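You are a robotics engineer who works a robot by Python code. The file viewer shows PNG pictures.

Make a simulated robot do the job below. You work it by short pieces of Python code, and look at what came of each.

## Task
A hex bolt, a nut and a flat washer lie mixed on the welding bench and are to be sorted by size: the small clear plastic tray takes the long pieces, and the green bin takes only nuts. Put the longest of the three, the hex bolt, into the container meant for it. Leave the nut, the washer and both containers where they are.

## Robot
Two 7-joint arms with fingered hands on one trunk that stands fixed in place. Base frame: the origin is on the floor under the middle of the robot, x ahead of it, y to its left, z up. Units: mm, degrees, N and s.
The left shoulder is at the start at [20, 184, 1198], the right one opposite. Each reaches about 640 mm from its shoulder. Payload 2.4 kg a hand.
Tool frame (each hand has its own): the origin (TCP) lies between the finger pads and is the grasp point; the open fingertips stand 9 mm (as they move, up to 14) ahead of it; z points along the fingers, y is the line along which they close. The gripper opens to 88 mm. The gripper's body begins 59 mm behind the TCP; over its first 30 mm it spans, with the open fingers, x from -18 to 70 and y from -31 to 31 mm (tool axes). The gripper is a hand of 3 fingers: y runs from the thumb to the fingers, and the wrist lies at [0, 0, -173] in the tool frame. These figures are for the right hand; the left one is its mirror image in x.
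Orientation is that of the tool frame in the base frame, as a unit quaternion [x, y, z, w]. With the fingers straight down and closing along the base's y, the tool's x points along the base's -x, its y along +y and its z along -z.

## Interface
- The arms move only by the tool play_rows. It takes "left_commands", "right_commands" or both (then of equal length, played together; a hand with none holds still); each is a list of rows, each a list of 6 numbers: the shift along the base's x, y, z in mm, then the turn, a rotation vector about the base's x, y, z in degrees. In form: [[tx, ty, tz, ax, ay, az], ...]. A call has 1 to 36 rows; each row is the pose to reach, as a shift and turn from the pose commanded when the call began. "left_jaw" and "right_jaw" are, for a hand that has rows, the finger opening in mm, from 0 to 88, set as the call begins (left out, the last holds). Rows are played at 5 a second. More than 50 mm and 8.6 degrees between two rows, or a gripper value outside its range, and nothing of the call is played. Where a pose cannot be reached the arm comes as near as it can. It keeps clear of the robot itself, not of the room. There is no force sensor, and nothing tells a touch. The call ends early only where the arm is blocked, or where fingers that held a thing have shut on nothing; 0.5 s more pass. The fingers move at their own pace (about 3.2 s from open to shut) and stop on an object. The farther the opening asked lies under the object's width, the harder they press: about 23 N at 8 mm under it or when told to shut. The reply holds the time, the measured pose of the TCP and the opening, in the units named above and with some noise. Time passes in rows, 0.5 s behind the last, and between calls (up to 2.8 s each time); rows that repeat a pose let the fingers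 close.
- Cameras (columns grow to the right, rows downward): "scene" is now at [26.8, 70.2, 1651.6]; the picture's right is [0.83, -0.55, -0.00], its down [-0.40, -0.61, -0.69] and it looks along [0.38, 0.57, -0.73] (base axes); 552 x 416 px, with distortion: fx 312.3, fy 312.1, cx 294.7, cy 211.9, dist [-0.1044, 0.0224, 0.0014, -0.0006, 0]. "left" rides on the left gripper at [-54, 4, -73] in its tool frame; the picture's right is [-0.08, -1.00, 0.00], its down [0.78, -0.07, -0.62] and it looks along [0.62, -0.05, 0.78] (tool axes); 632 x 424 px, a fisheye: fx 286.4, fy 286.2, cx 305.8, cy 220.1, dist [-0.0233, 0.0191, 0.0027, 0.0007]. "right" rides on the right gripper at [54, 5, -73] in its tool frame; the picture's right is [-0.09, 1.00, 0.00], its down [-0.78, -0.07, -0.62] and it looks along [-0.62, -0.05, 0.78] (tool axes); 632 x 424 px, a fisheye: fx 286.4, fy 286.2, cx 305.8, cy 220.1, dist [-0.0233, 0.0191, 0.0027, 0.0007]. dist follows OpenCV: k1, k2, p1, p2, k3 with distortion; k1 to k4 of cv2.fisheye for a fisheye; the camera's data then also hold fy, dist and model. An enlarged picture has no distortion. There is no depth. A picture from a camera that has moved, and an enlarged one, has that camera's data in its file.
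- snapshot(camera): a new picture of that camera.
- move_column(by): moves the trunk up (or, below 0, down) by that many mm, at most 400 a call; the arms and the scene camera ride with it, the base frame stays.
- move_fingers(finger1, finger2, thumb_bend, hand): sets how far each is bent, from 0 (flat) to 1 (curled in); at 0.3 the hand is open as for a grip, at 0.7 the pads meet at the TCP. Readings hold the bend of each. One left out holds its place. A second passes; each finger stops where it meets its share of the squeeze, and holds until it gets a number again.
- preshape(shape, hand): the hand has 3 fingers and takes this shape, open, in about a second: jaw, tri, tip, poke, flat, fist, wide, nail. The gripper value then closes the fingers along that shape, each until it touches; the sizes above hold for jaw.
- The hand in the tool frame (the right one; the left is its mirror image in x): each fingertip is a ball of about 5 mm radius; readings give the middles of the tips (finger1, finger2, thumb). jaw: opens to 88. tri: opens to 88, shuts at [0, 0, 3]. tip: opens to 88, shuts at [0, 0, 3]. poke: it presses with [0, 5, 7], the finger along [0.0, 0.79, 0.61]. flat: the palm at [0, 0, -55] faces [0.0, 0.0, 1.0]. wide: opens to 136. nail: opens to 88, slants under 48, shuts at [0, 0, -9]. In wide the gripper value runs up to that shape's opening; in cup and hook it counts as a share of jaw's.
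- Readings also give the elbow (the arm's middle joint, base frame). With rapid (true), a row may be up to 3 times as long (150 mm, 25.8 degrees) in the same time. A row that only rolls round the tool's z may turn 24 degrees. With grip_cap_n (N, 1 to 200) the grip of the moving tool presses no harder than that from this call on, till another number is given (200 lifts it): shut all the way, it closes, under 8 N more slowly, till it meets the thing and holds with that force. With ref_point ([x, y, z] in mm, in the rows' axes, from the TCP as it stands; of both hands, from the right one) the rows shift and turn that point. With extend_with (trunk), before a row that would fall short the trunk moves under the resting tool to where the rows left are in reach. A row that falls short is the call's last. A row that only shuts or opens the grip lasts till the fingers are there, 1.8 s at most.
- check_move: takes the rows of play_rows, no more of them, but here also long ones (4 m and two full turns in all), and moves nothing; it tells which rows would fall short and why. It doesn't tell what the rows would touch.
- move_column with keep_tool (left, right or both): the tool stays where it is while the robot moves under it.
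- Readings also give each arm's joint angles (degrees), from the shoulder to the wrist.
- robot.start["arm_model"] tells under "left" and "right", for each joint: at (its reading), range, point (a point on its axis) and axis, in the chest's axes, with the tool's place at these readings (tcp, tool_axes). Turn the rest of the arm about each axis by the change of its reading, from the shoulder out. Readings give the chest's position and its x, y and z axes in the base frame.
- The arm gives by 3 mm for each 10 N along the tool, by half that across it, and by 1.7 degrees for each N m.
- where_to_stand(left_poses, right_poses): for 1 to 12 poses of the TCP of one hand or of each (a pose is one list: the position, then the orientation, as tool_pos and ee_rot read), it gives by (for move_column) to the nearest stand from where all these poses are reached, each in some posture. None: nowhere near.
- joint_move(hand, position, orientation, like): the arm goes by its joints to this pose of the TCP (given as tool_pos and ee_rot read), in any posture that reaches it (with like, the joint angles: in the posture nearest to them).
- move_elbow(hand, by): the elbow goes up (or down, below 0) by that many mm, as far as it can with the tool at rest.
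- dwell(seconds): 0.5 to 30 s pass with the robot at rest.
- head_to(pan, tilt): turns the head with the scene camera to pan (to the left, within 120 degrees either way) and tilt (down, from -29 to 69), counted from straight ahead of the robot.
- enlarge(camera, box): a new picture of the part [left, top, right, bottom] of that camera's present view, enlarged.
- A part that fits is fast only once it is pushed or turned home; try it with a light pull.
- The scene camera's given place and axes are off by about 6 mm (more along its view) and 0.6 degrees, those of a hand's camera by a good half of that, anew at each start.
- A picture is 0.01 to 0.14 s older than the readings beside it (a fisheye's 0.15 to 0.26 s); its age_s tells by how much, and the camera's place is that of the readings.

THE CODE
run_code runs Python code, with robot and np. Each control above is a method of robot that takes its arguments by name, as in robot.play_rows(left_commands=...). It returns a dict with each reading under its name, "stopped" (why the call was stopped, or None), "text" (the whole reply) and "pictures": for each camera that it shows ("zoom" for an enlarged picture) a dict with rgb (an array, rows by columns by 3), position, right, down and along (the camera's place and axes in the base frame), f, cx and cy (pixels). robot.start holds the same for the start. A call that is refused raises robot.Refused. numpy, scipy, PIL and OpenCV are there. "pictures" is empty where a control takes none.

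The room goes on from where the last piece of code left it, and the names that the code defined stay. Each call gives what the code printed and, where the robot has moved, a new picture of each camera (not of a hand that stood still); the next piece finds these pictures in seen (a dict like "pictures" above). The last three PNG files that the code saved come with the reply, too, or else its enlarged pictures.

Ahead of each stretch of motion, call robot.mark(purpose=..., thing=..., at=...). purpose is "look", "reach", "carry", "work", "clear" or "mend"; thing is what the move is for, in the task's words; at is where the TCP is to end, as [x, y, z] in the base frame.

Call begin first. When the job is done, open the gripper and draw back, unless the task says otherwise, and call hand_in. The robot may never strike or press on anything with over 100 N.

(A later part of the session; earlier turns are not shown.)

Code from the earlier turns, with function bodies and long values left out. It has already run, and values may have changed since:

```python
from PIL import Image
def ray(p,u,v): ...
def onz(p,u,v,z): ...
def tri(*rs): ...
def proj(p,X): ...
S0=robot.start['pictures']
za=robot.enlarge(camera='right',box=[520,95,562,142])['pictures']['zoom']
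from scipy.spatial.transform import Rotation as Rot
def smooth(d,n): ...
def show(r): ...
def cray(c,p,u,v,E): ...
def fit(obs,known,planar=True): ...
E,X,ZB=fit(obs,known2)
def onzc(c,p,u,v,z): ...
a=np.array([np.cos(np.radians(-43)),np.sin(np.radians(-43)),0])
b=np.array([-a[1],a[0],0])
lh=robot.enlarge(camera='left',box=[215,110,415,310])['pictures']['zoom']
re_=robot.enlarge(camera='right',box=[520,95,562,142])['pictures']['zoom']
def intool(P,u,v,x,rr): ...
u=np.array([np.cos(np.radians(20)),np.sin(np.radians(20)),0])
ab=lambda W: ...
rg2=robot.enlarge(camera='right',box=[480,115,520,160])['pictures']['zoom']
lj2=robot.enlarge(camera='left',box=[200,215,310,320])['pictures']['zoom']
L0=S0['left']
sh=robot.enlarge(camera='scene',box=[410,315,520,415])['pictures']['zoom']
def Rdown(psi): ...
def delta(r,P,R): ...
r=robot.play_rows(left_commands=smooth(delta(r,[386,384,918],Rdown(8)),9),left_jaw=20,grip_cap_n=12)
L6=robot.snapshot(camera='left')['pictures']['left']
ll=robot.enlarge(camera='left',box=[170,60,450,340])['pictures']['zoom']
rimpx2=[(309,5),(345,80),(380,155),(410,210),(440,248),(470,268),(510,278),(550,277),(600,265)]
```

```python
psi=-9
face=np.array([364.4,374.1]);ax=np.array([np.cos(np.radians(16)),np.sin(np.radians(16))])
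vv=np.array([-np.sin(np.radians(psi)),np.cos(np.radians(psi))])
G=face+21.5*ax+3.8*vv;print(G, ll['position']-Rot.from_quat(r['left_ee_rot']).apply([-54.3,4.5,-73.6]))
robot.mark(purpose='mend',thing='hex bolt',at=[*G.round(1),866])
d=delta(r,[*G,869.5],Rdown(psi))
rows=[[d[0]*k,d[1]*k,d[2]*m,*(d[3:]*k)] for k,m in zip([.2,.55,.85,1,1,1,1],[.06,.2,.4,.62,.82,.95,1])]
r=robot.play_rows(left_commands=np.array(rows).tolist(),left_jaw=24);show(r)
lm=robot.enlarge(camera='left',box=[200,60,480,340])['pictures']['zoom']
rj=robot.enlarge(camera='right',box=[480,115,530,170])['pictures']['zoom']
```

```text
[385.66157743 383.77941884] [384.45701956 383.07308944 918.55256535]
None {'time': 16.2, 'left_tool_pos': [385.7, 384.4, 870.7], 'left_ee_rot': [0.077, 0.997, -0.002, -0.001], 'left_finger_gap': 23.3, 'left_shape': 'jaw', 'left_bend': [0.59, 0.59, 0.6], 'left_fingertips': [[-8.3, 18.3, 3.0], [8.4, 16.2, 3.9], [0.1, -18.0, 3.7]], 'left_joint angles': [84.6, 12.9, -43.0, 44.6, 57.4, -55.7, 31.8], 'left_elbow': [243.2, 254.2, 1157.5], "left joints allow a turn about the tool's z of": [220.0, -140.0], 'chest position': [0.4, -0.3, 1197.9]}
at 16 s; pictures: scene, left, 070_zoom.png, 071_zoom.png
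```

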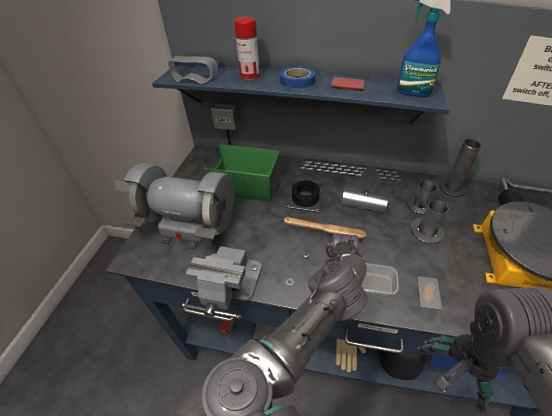

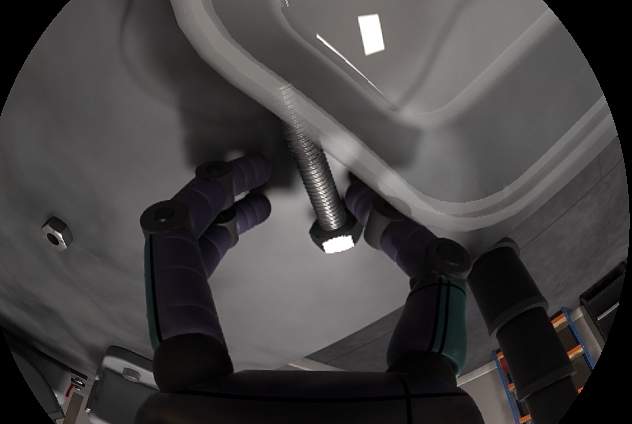

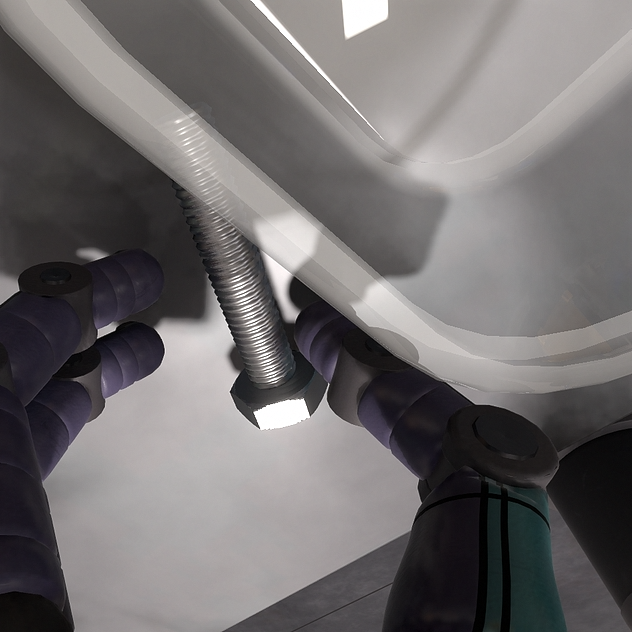

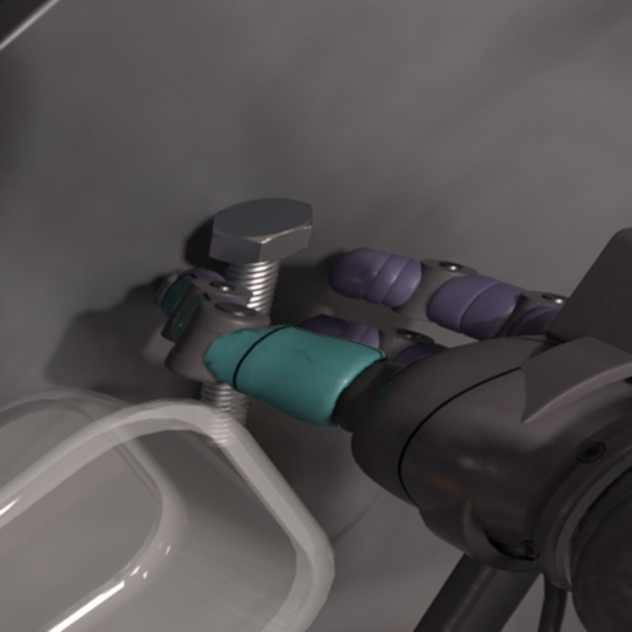

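```python
print('head facet',onzc('l',lm,283,413,874.5).round(1),'tip',onzc('l',lm,188,116,862.8).round(1))
print(tri(cray('l',ll,326,293,E),cray('l',lm,283,413,E)))
print('right cam: face',onzc('r',rj,263,219,866.4).round(1),'rim',ab(onzc('r',rj,290,490,897)))
Rn=Rot.from_quat(r['left_ee_rot']);print(lm['position']-Rn.apply([-54.3,4.5,-73.6]))
for t in r['left_fingertips']:
    W=np.array(r['left_tool_pos'])+Rn.apply(t);q=W[:2]-face
    print(W.round(1),'s',round(q@ax,1),'off',round(q@[-ax[1],ax[0]],1))
print('f2 by right cam',onzc('r',rj,356,274,867).round(1))
```

```text
head facet [369.1 376.3 874.5] tip [419.3 389.5 862.8]
(array([366.7, 375.4, 872.4]), [0.7, 0.7])
right cam: face [367.5 377.4 866.4] rim (np.float64(43.8), np.float64(568.7), np.float64(897.0))
[385.98365547 384.70900741 870.71093112]
[396.7 401.2 867.6] s 38.5 off 17.1
[379.9 401.7 866.7] s 22.5 off 22.2
[382.8 366.6 867.1] s 15.7 off -12.3
f2 by right cam [382.  403.7 867. ]
at 16 s; pictures: none, as the robot has not moved
```

```python
robot.mark(purpose='mend',thing='hex bolt',at=[386,384.5,866])
r=robot.play_rows(left_commands=[[0,0,-3,0,0,0],[0,0,-4.6,0,0,0]]);show(r)
r=robot.play_rows(left_commands=[[0]*6],left_jaw=0,grip_cap_n=8);show(r)
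ln=robot.enlarge(camera='left',box=[215,70,415,270])['pictures']['zoom']
rk=robot.enlarge(camera='right',box=[480,115,530,170])['pictures']['zoom']
```

```text
None {'time': 16.8, 'left_tool_pos': [386.4, 384.9, 870.2], 'left_ee_rot': [0.077, 0.997, -0.001, 0.0], 'left_finger_gap': 24.5, 'left_shape': 'jaw', 'left_bend': [0.59, 0.59, 0.59], 'left_fingertips': [[-8.3, 17.6, 3.1], [7.8, 16.9, 3.1], [0.1, -18.0, 3.7]], 'left_joint angles': [84.0, 13.3, -42.9, 43.4, 57.3, -55.8, 32.3], 'left_elbow': [246.1, 258.6, 1154.3], "left joints allow a turn about the tool's z of": [220.0, -140.0], 'chest position': [-0.4, -1.0, 1197.7]}
None {'time': 18.7, 'left_tool_pos': [386.0, 384.7, 868.4], 'left_ee_rot': [0.077, 0.997, -0.002, 0.0], 'left_finger_gap': 9.8, 'left_shape': 'jaw', 'left_bend': [0.69, 0.7, 0.65], 'left_fingertips': [[-7.7, 8.3, 1.8], [7.6, 6.2, 4.0], [-0.3, -10.1, 2.2]], 'left_joint angles': [83.9, 13.3, -42.8, 43.4, 57.4, -55.8, 32.2], 'left_elbow': [246.1, 258.6, 1154.3], "left joints allow a turn about the tool's z of": [220.0, -140.0], 'chest position': [-0.3, -0.9, 1197.6]}
at 19 s; pictures: scene, left, 075_zoom.png, 076_zoom.png
```

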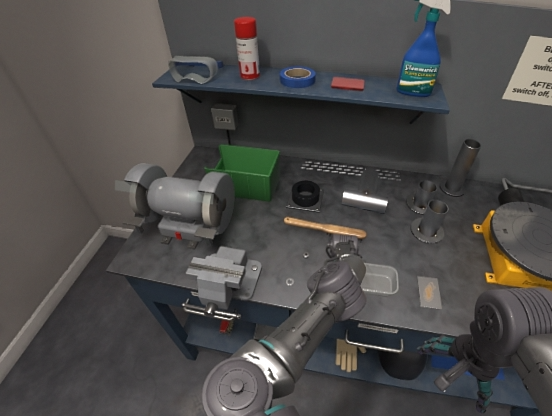

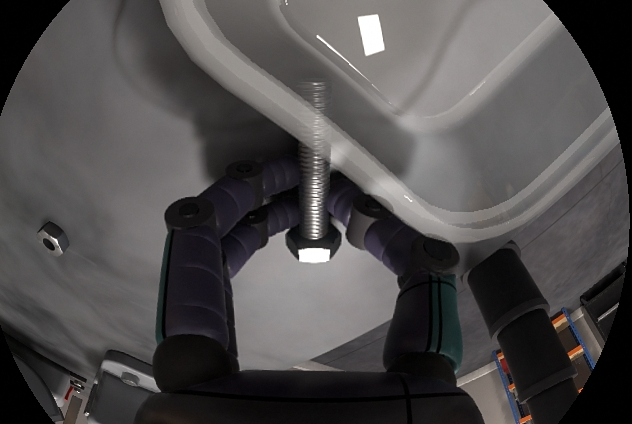

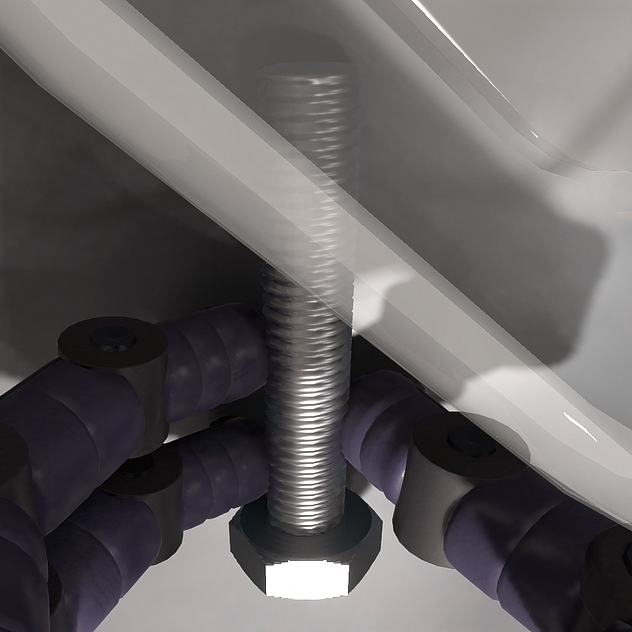

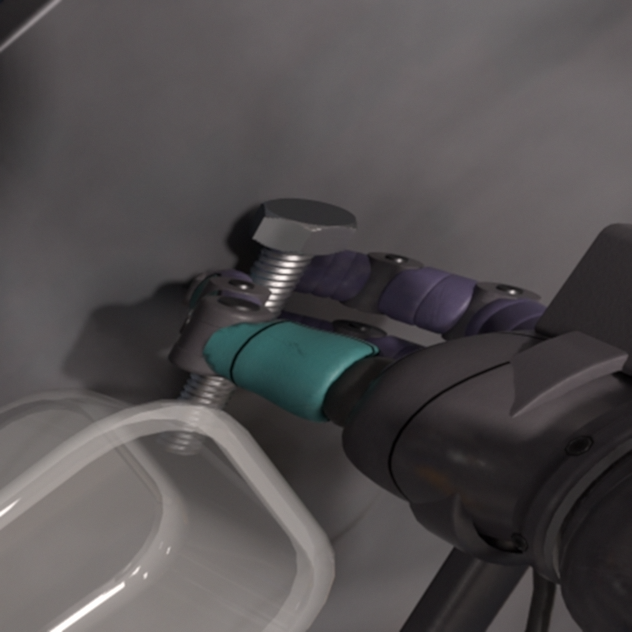

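```python
r7=r
print('tip',ab(onzc('l',ln,303,75,863.5)),ab(onzc('r',rk,178,444,863.5)))
robot.mark(purpose='carry',thing='hex bolt',at=[456,341,878])
rows=[[*(-k*a[:2]),z,0,0,0] for k,z in [(1,5),(6,11),(13,17),(17,22)]]
r=robot.play_rows(left_commands=np.array(rows,float).tolist());show(r)
lo=robot.enlarge(camera='left',box=[215,70,415,270])['pictures']['zoom']
rl=robot.enlarge(camera='right',box=[490,110,540,165])['pictures']['zoom']
```

```text
tip (np.float64(45.9), np.float64(566.7), np.float64(863.5)) (np.float64(48.1), np.float64(568.1), np.float64(863.5))
None {'time': 20.0, 'left_tool_pos': [373.2, 396.7, 889.2], 'left_ee_rot': [0.077, 0.997, -0.001, -0.001], 'left_finger_gap': 8.6, 'left_shape': 'jaw', 'left_bend': [0.68, 0.7, 0.65], 'left_fingertips': [[-7.8, 7.6, 3.2], [7.6, 6.2, 4.0], [-0.3, -10.1, 2.2]], 'left_joint angles': [89.1, 12.1, -45.4, 53.1, 60.3, -55.5, 25.1], 'left_elbow': [250.5, 254.3, 1177.8], "left joints allow a turn about the tool's z of": [240.0, -150.0], 'chest position': [-0.3, 0.6, 1198.1]}
at 20 s; pictures: scene, left, 079_zoom.png, 080_zoom.png
```

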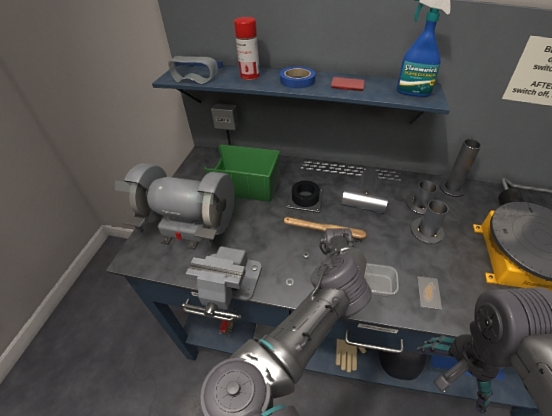

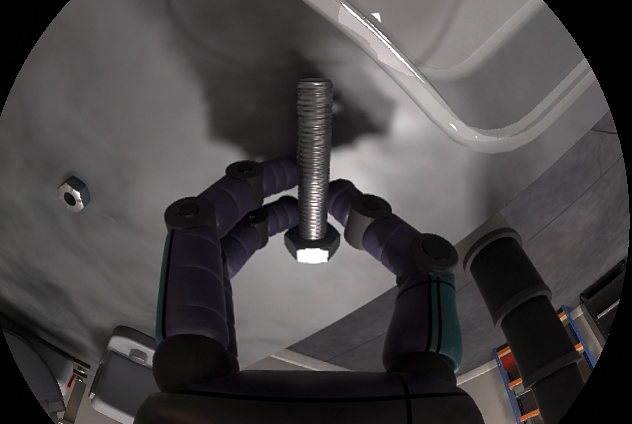

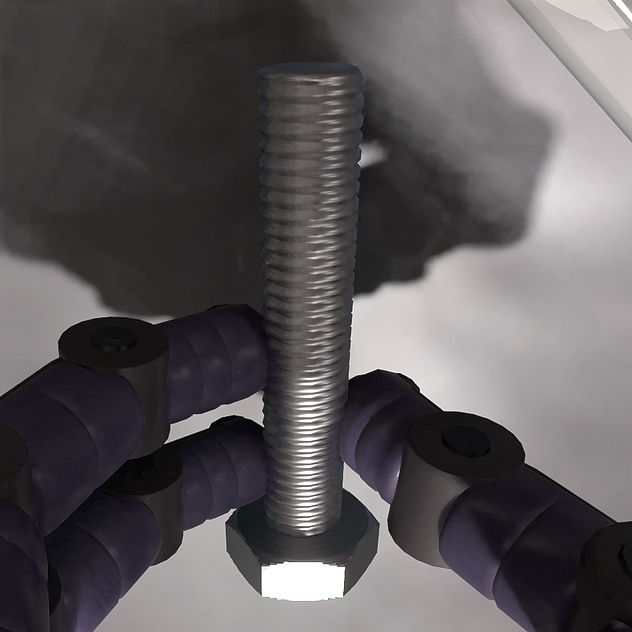

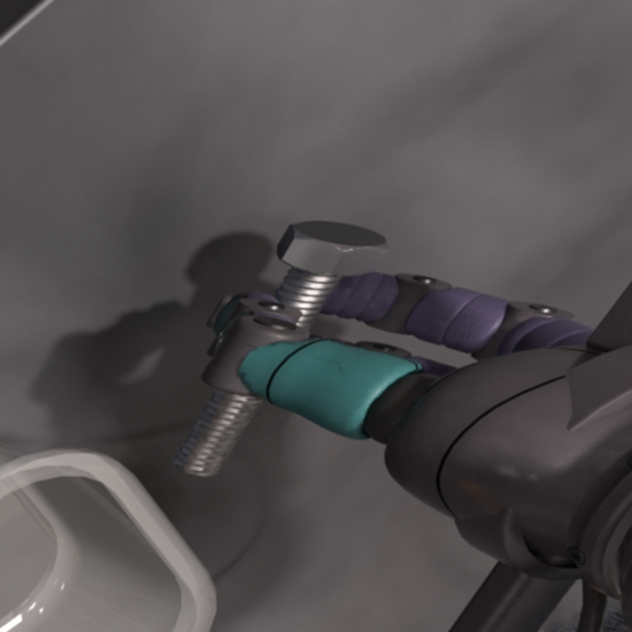

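```python
R0=Rot.from_quat(r['left_ee_rot']);p=np.array(r['left_tool_pos'])
p7=np.array(r7['left_tool_pos'])
print(R0.inv().apply(onzc('l',ln,306,579,874.5)-p7).round(1),R0.inv().apply(onzc('l',ln,308,75,863.5)-p7).round(1))
sph={'head':([19,-1,1],10),'tip':([-34,-1,5],6),'thmid1':([-4,-31,-32],8),'thmid2':([4,-31,-32],8),'thdist':([0,-22,-13],9),'thtip':([0,-18,3],7),'fmid1':([-12,31,-33],8),'fmid2':([12,31,-33],8),'fdist1':([-10,25,-14],8),'fdist2':([10,25,-14],8),'ftip':([8,17,3],7),'cam':([-60,0,-70],16)}
def rimdist(W):
    A,B=W@a,W@b
    q=np.abs([A-113.5,B-561])-np.array([71.5-26,48.5-26])
    sd2=np.linalg.norm(np.maximum(q,0))+min(max(q),0)-26
    zz=np.clip(W[2],858,899);off=-2.5-(899-zz)/41*8.5
    return np.hypot(sd2-off,W[2]-zz)-2.5
R1=Rot.from_rotvec(np.cross(u,[0,0,1])*np.radians(13))*Rdown(14)
T=104*a+558*b+np.array([0,0,878.]);print(T)
for n,(q,rad) in sph.items():
    W=T+R1.apply(q);print(n,round(W@a),round(W@b),'low',round(W[2]-rad,1),'clear',round(rimdist(W)-rad,1))
d=delta(r,T,R1);print(d)
ks=[0,0,0.01,.05,.13,.25,.39,.53,.67,.8,.9,.965,.995,1,1,1,1]
zs=[894,903,912,920,926,929,930,930,929,926,921,913,904,895,887,881,878]
carry2=np.array([[d[0]*k,d[1]*k,z-p[2],*(d[3:]*k)] for k,z in zip(ks,zs)]).round(2).tolist()
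for c in carry2:
    Rr=Rot.from_rotvec(np.radians(c[3:]))*R0
    print(min((round(float(rimdist(p+np.array(c[:3])+Rr.apply(q))-rad),1),n) for n,(q,rad) in sph.items()),end=' ')
print(robot.check_move(left_commands=carry2)['text'])
```

```text
[18.3 -1.9 -6.1] [-34.    3.3   4.8]
[456.61586988 337.16753606 878.        ]
head 95 542 low 862.8 clear 9.2
tip 123 586 low 874.7 clear 8.5
thmid1 129 538 low 901.3 clear 14.8
thmid2 125 532 low 899.6 clear 8.1
thdist 121 543 low 881.1 clear 15.1
thtip 119 549 low 867.7 clear 19.3
fmid1 81 578 low 905.6 clear 22.0
fmid2 68 558 low 900.2 clear 14.9
fdist1 87 577 low 886.5 clear 18.7
fdist2 76 561 low 882.0 clear 19.4
ftip 86 561 low 866.7 clear 26.5
cam 129 593 low 943.6 clear 43.7
[ 83.41586988 -59.53246394 -11.2          2.08125469 -13.04013404
  22.74484429]
(7.0, 'tip') (5.1, 'tip') (6.3, 'tip') (10.0, 'tip') (14.4, 'tip') (17.8, 'thtip') (19.9, 'head') (15.3, 'head') (17.4, 'head') (21.3, 'head') (18.7, 'head') (15.7, 'head') (13.8, 'tip') (12.0, 'tip') (10.4, 'tip') (9.1, 'tip') (8.1, 'thmid2') every row is in reach
left fingertips at the last pose, as now bent (base frame): [[463.0, 347.0, 876.0], [449.0, 342.0, 872.0], [460.0, 328.0, 875.0]]
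at 20 s; pictures: scene
```

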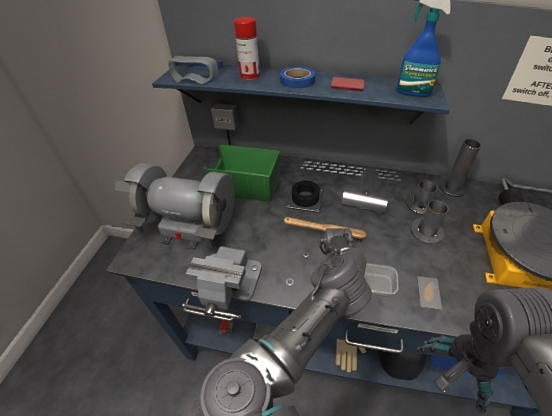

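```python
robot.mark(purpose='carry',thing='hex bolt',at=T.round(0).tolist())
r=robot.play_rows(left_commands=carry2);show(r)
lp=robot.enlarge(camera='left',box=[170,30,460,320])['pictures']['zoom']
rm=robot.enlarge(camera='right',box=[460,138,535,228])['pictures']['zoom']
```

```text
None {'time': 23.6, 'left_tool_pos': [457.1, 337.2, 875.6], 'left_ee_rot': [-0.119, 0.986, 0.027, 0.11], 'left_finger_gap': 8.5, 'left_shape': 'jaw', 'left_bend': [0.69, 0.7, 0.65], 'left_fingertips': [[-7.3, 6.7, 3.8], [7.6, 6.2, 4.0], [-0.3, -10.1, 2.2]], 'left_joint angles': [82.7, 4.5, -46.5, 39.7, 64.1, -45.9, 62.6], 'left_elbow': [254.5, 222.3, 1148.3], "left joints allow a turn about the tool's z of": [250.0, -110.0], 'chest position': [-0.4, 0.7, 1198.0]}
at 24 s; pictures: scene, left, 085_zoom.png, 086_zoom.png
```

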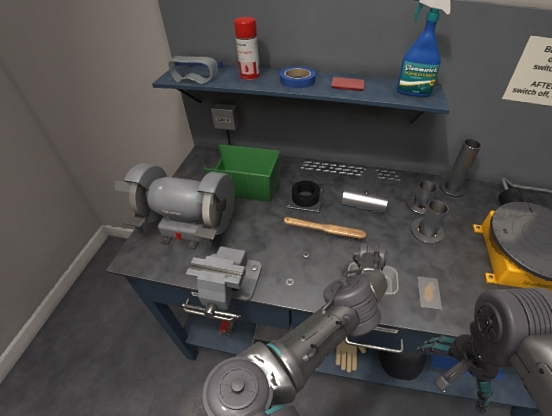

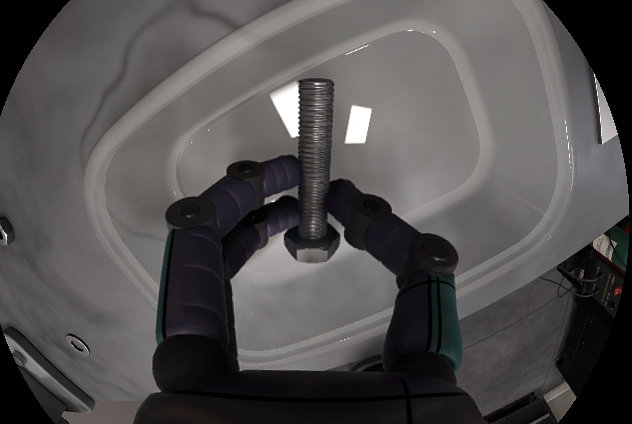

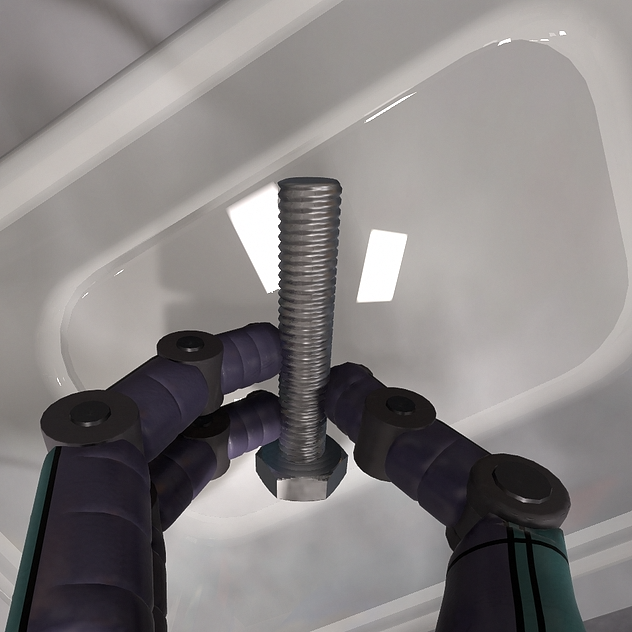

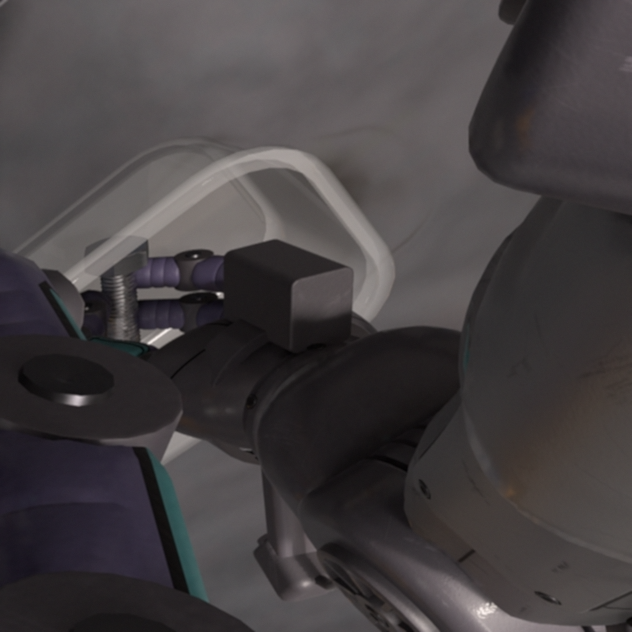

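```python
robot.mark(purpose='clear',thing='hex bolt',at=[442,332,1000])
r=robot.play_rows(left_commands=[[0]*6],left_jaw=26);show(r)
if r['left_finger_gap']>20:
    rows=[[-15*k*k,-5*k*k,125*k,0,0,0] for k in np.array(smooth([1],8)).ravel()]
    r=robot.play_rows(left_commands=np.array(rows,float).tolist());show(r)
lq=robot.enlarge(camera='left',box=[200,0,440,200])['pictures']['zoom']
rn=robot.enlarge(camera='right',box=[460,138,524,228])['pictures']['zoom']
si=robot.enlarge(camera='scene',box=[200,135,450,320])['pictures']['zoom']
```

```text
None {'time': 25.0, 'left_tool_pos': [457.1, 337.2, 876.0], 'left_ee_rot': [-0.119, 0.986, 0.027, 0.11], 'left_finger_gap': 26.1, 'left_shape': 'jaw', 'left_bend': [0.59, 0.59, 0.58], 'left_fingertips': [[-8.2, 18.0, 2.5], [8.5, 18.6, 2.5], [0.4, -19.1, 3.4]], 'left_joint angles': [82.8, 4.5, -46.5, 39.8, 64.1, -45.9, 62.5], 'left_elbow': [254.5, 222.3, 1148.3], "left joints allow a turn about the tool's z of": [250.0, -110.0], 'chest position': [-0.5, 0.6, 1198.0]}
None {'time': 26.9, 'left_tool_pos': [442.9, 332.5, 1001.4], 'left_ee_rot': [-0.119, 0.986, 0.027, 0.11], 'left_finger_gap': 26.4, 'left_shape': 'jaw', 'left_bend': [0.59, 0.59, 0.58], 'left_fingertips': [[-8.2, 18.0, 2.5], [8.5, 18.6, 2.5], [0.4, -19.1, 3.4]], 'left_joint angles': [107.7, -5.7, -49.5, 68.7, 63.7, -52.3, 51.4], 'left_elbow': [253.9, 181.1, 1256.0], "left joints allow a turn about the tool's z of": [290.0, -120.0], 'chest position': [-0.5, 0.5, 1198.3]}
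at 27 s; pictures: scene, left, 090_zoom.png, 091_zoom.png, 092_zoom.png
```

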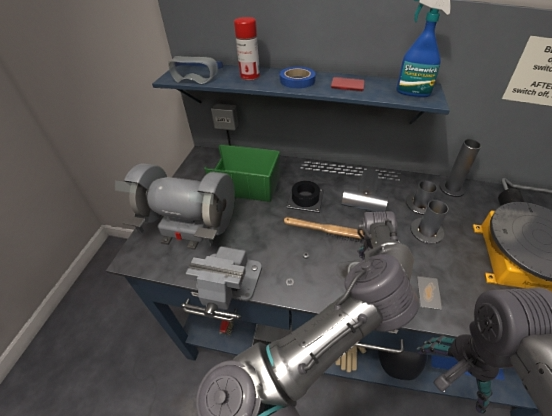

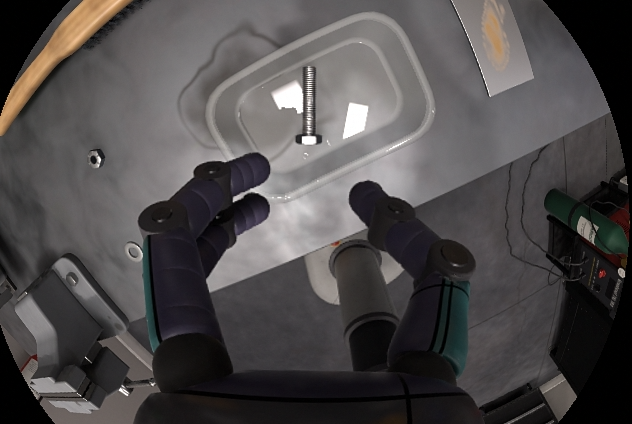

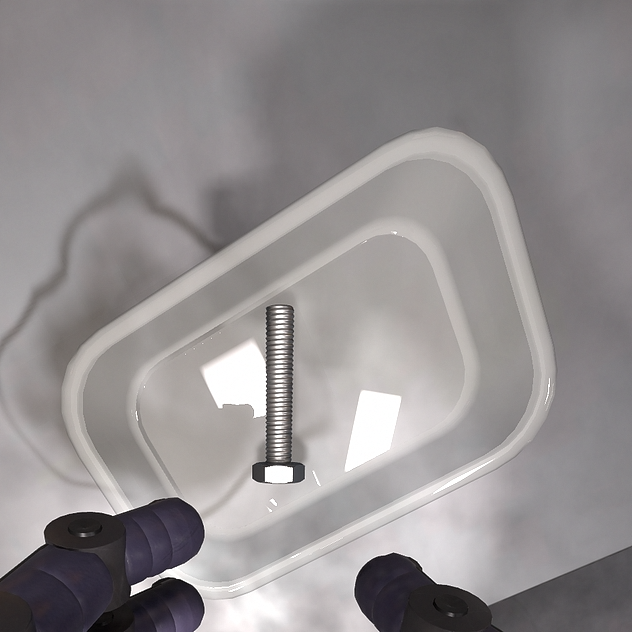

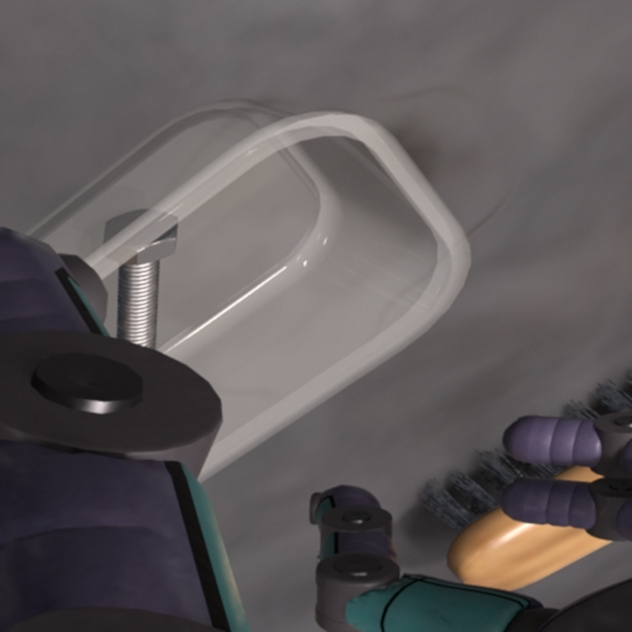

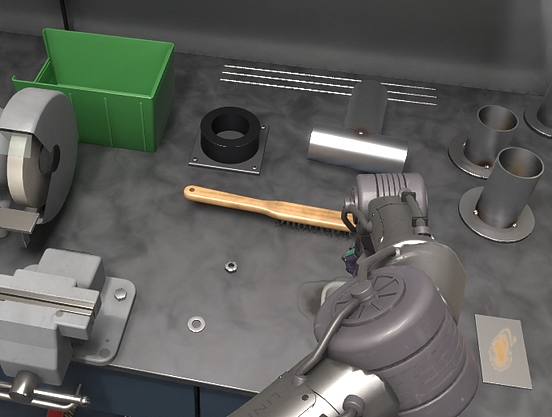

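Request:
hand_in()

```text
Handed in.
```

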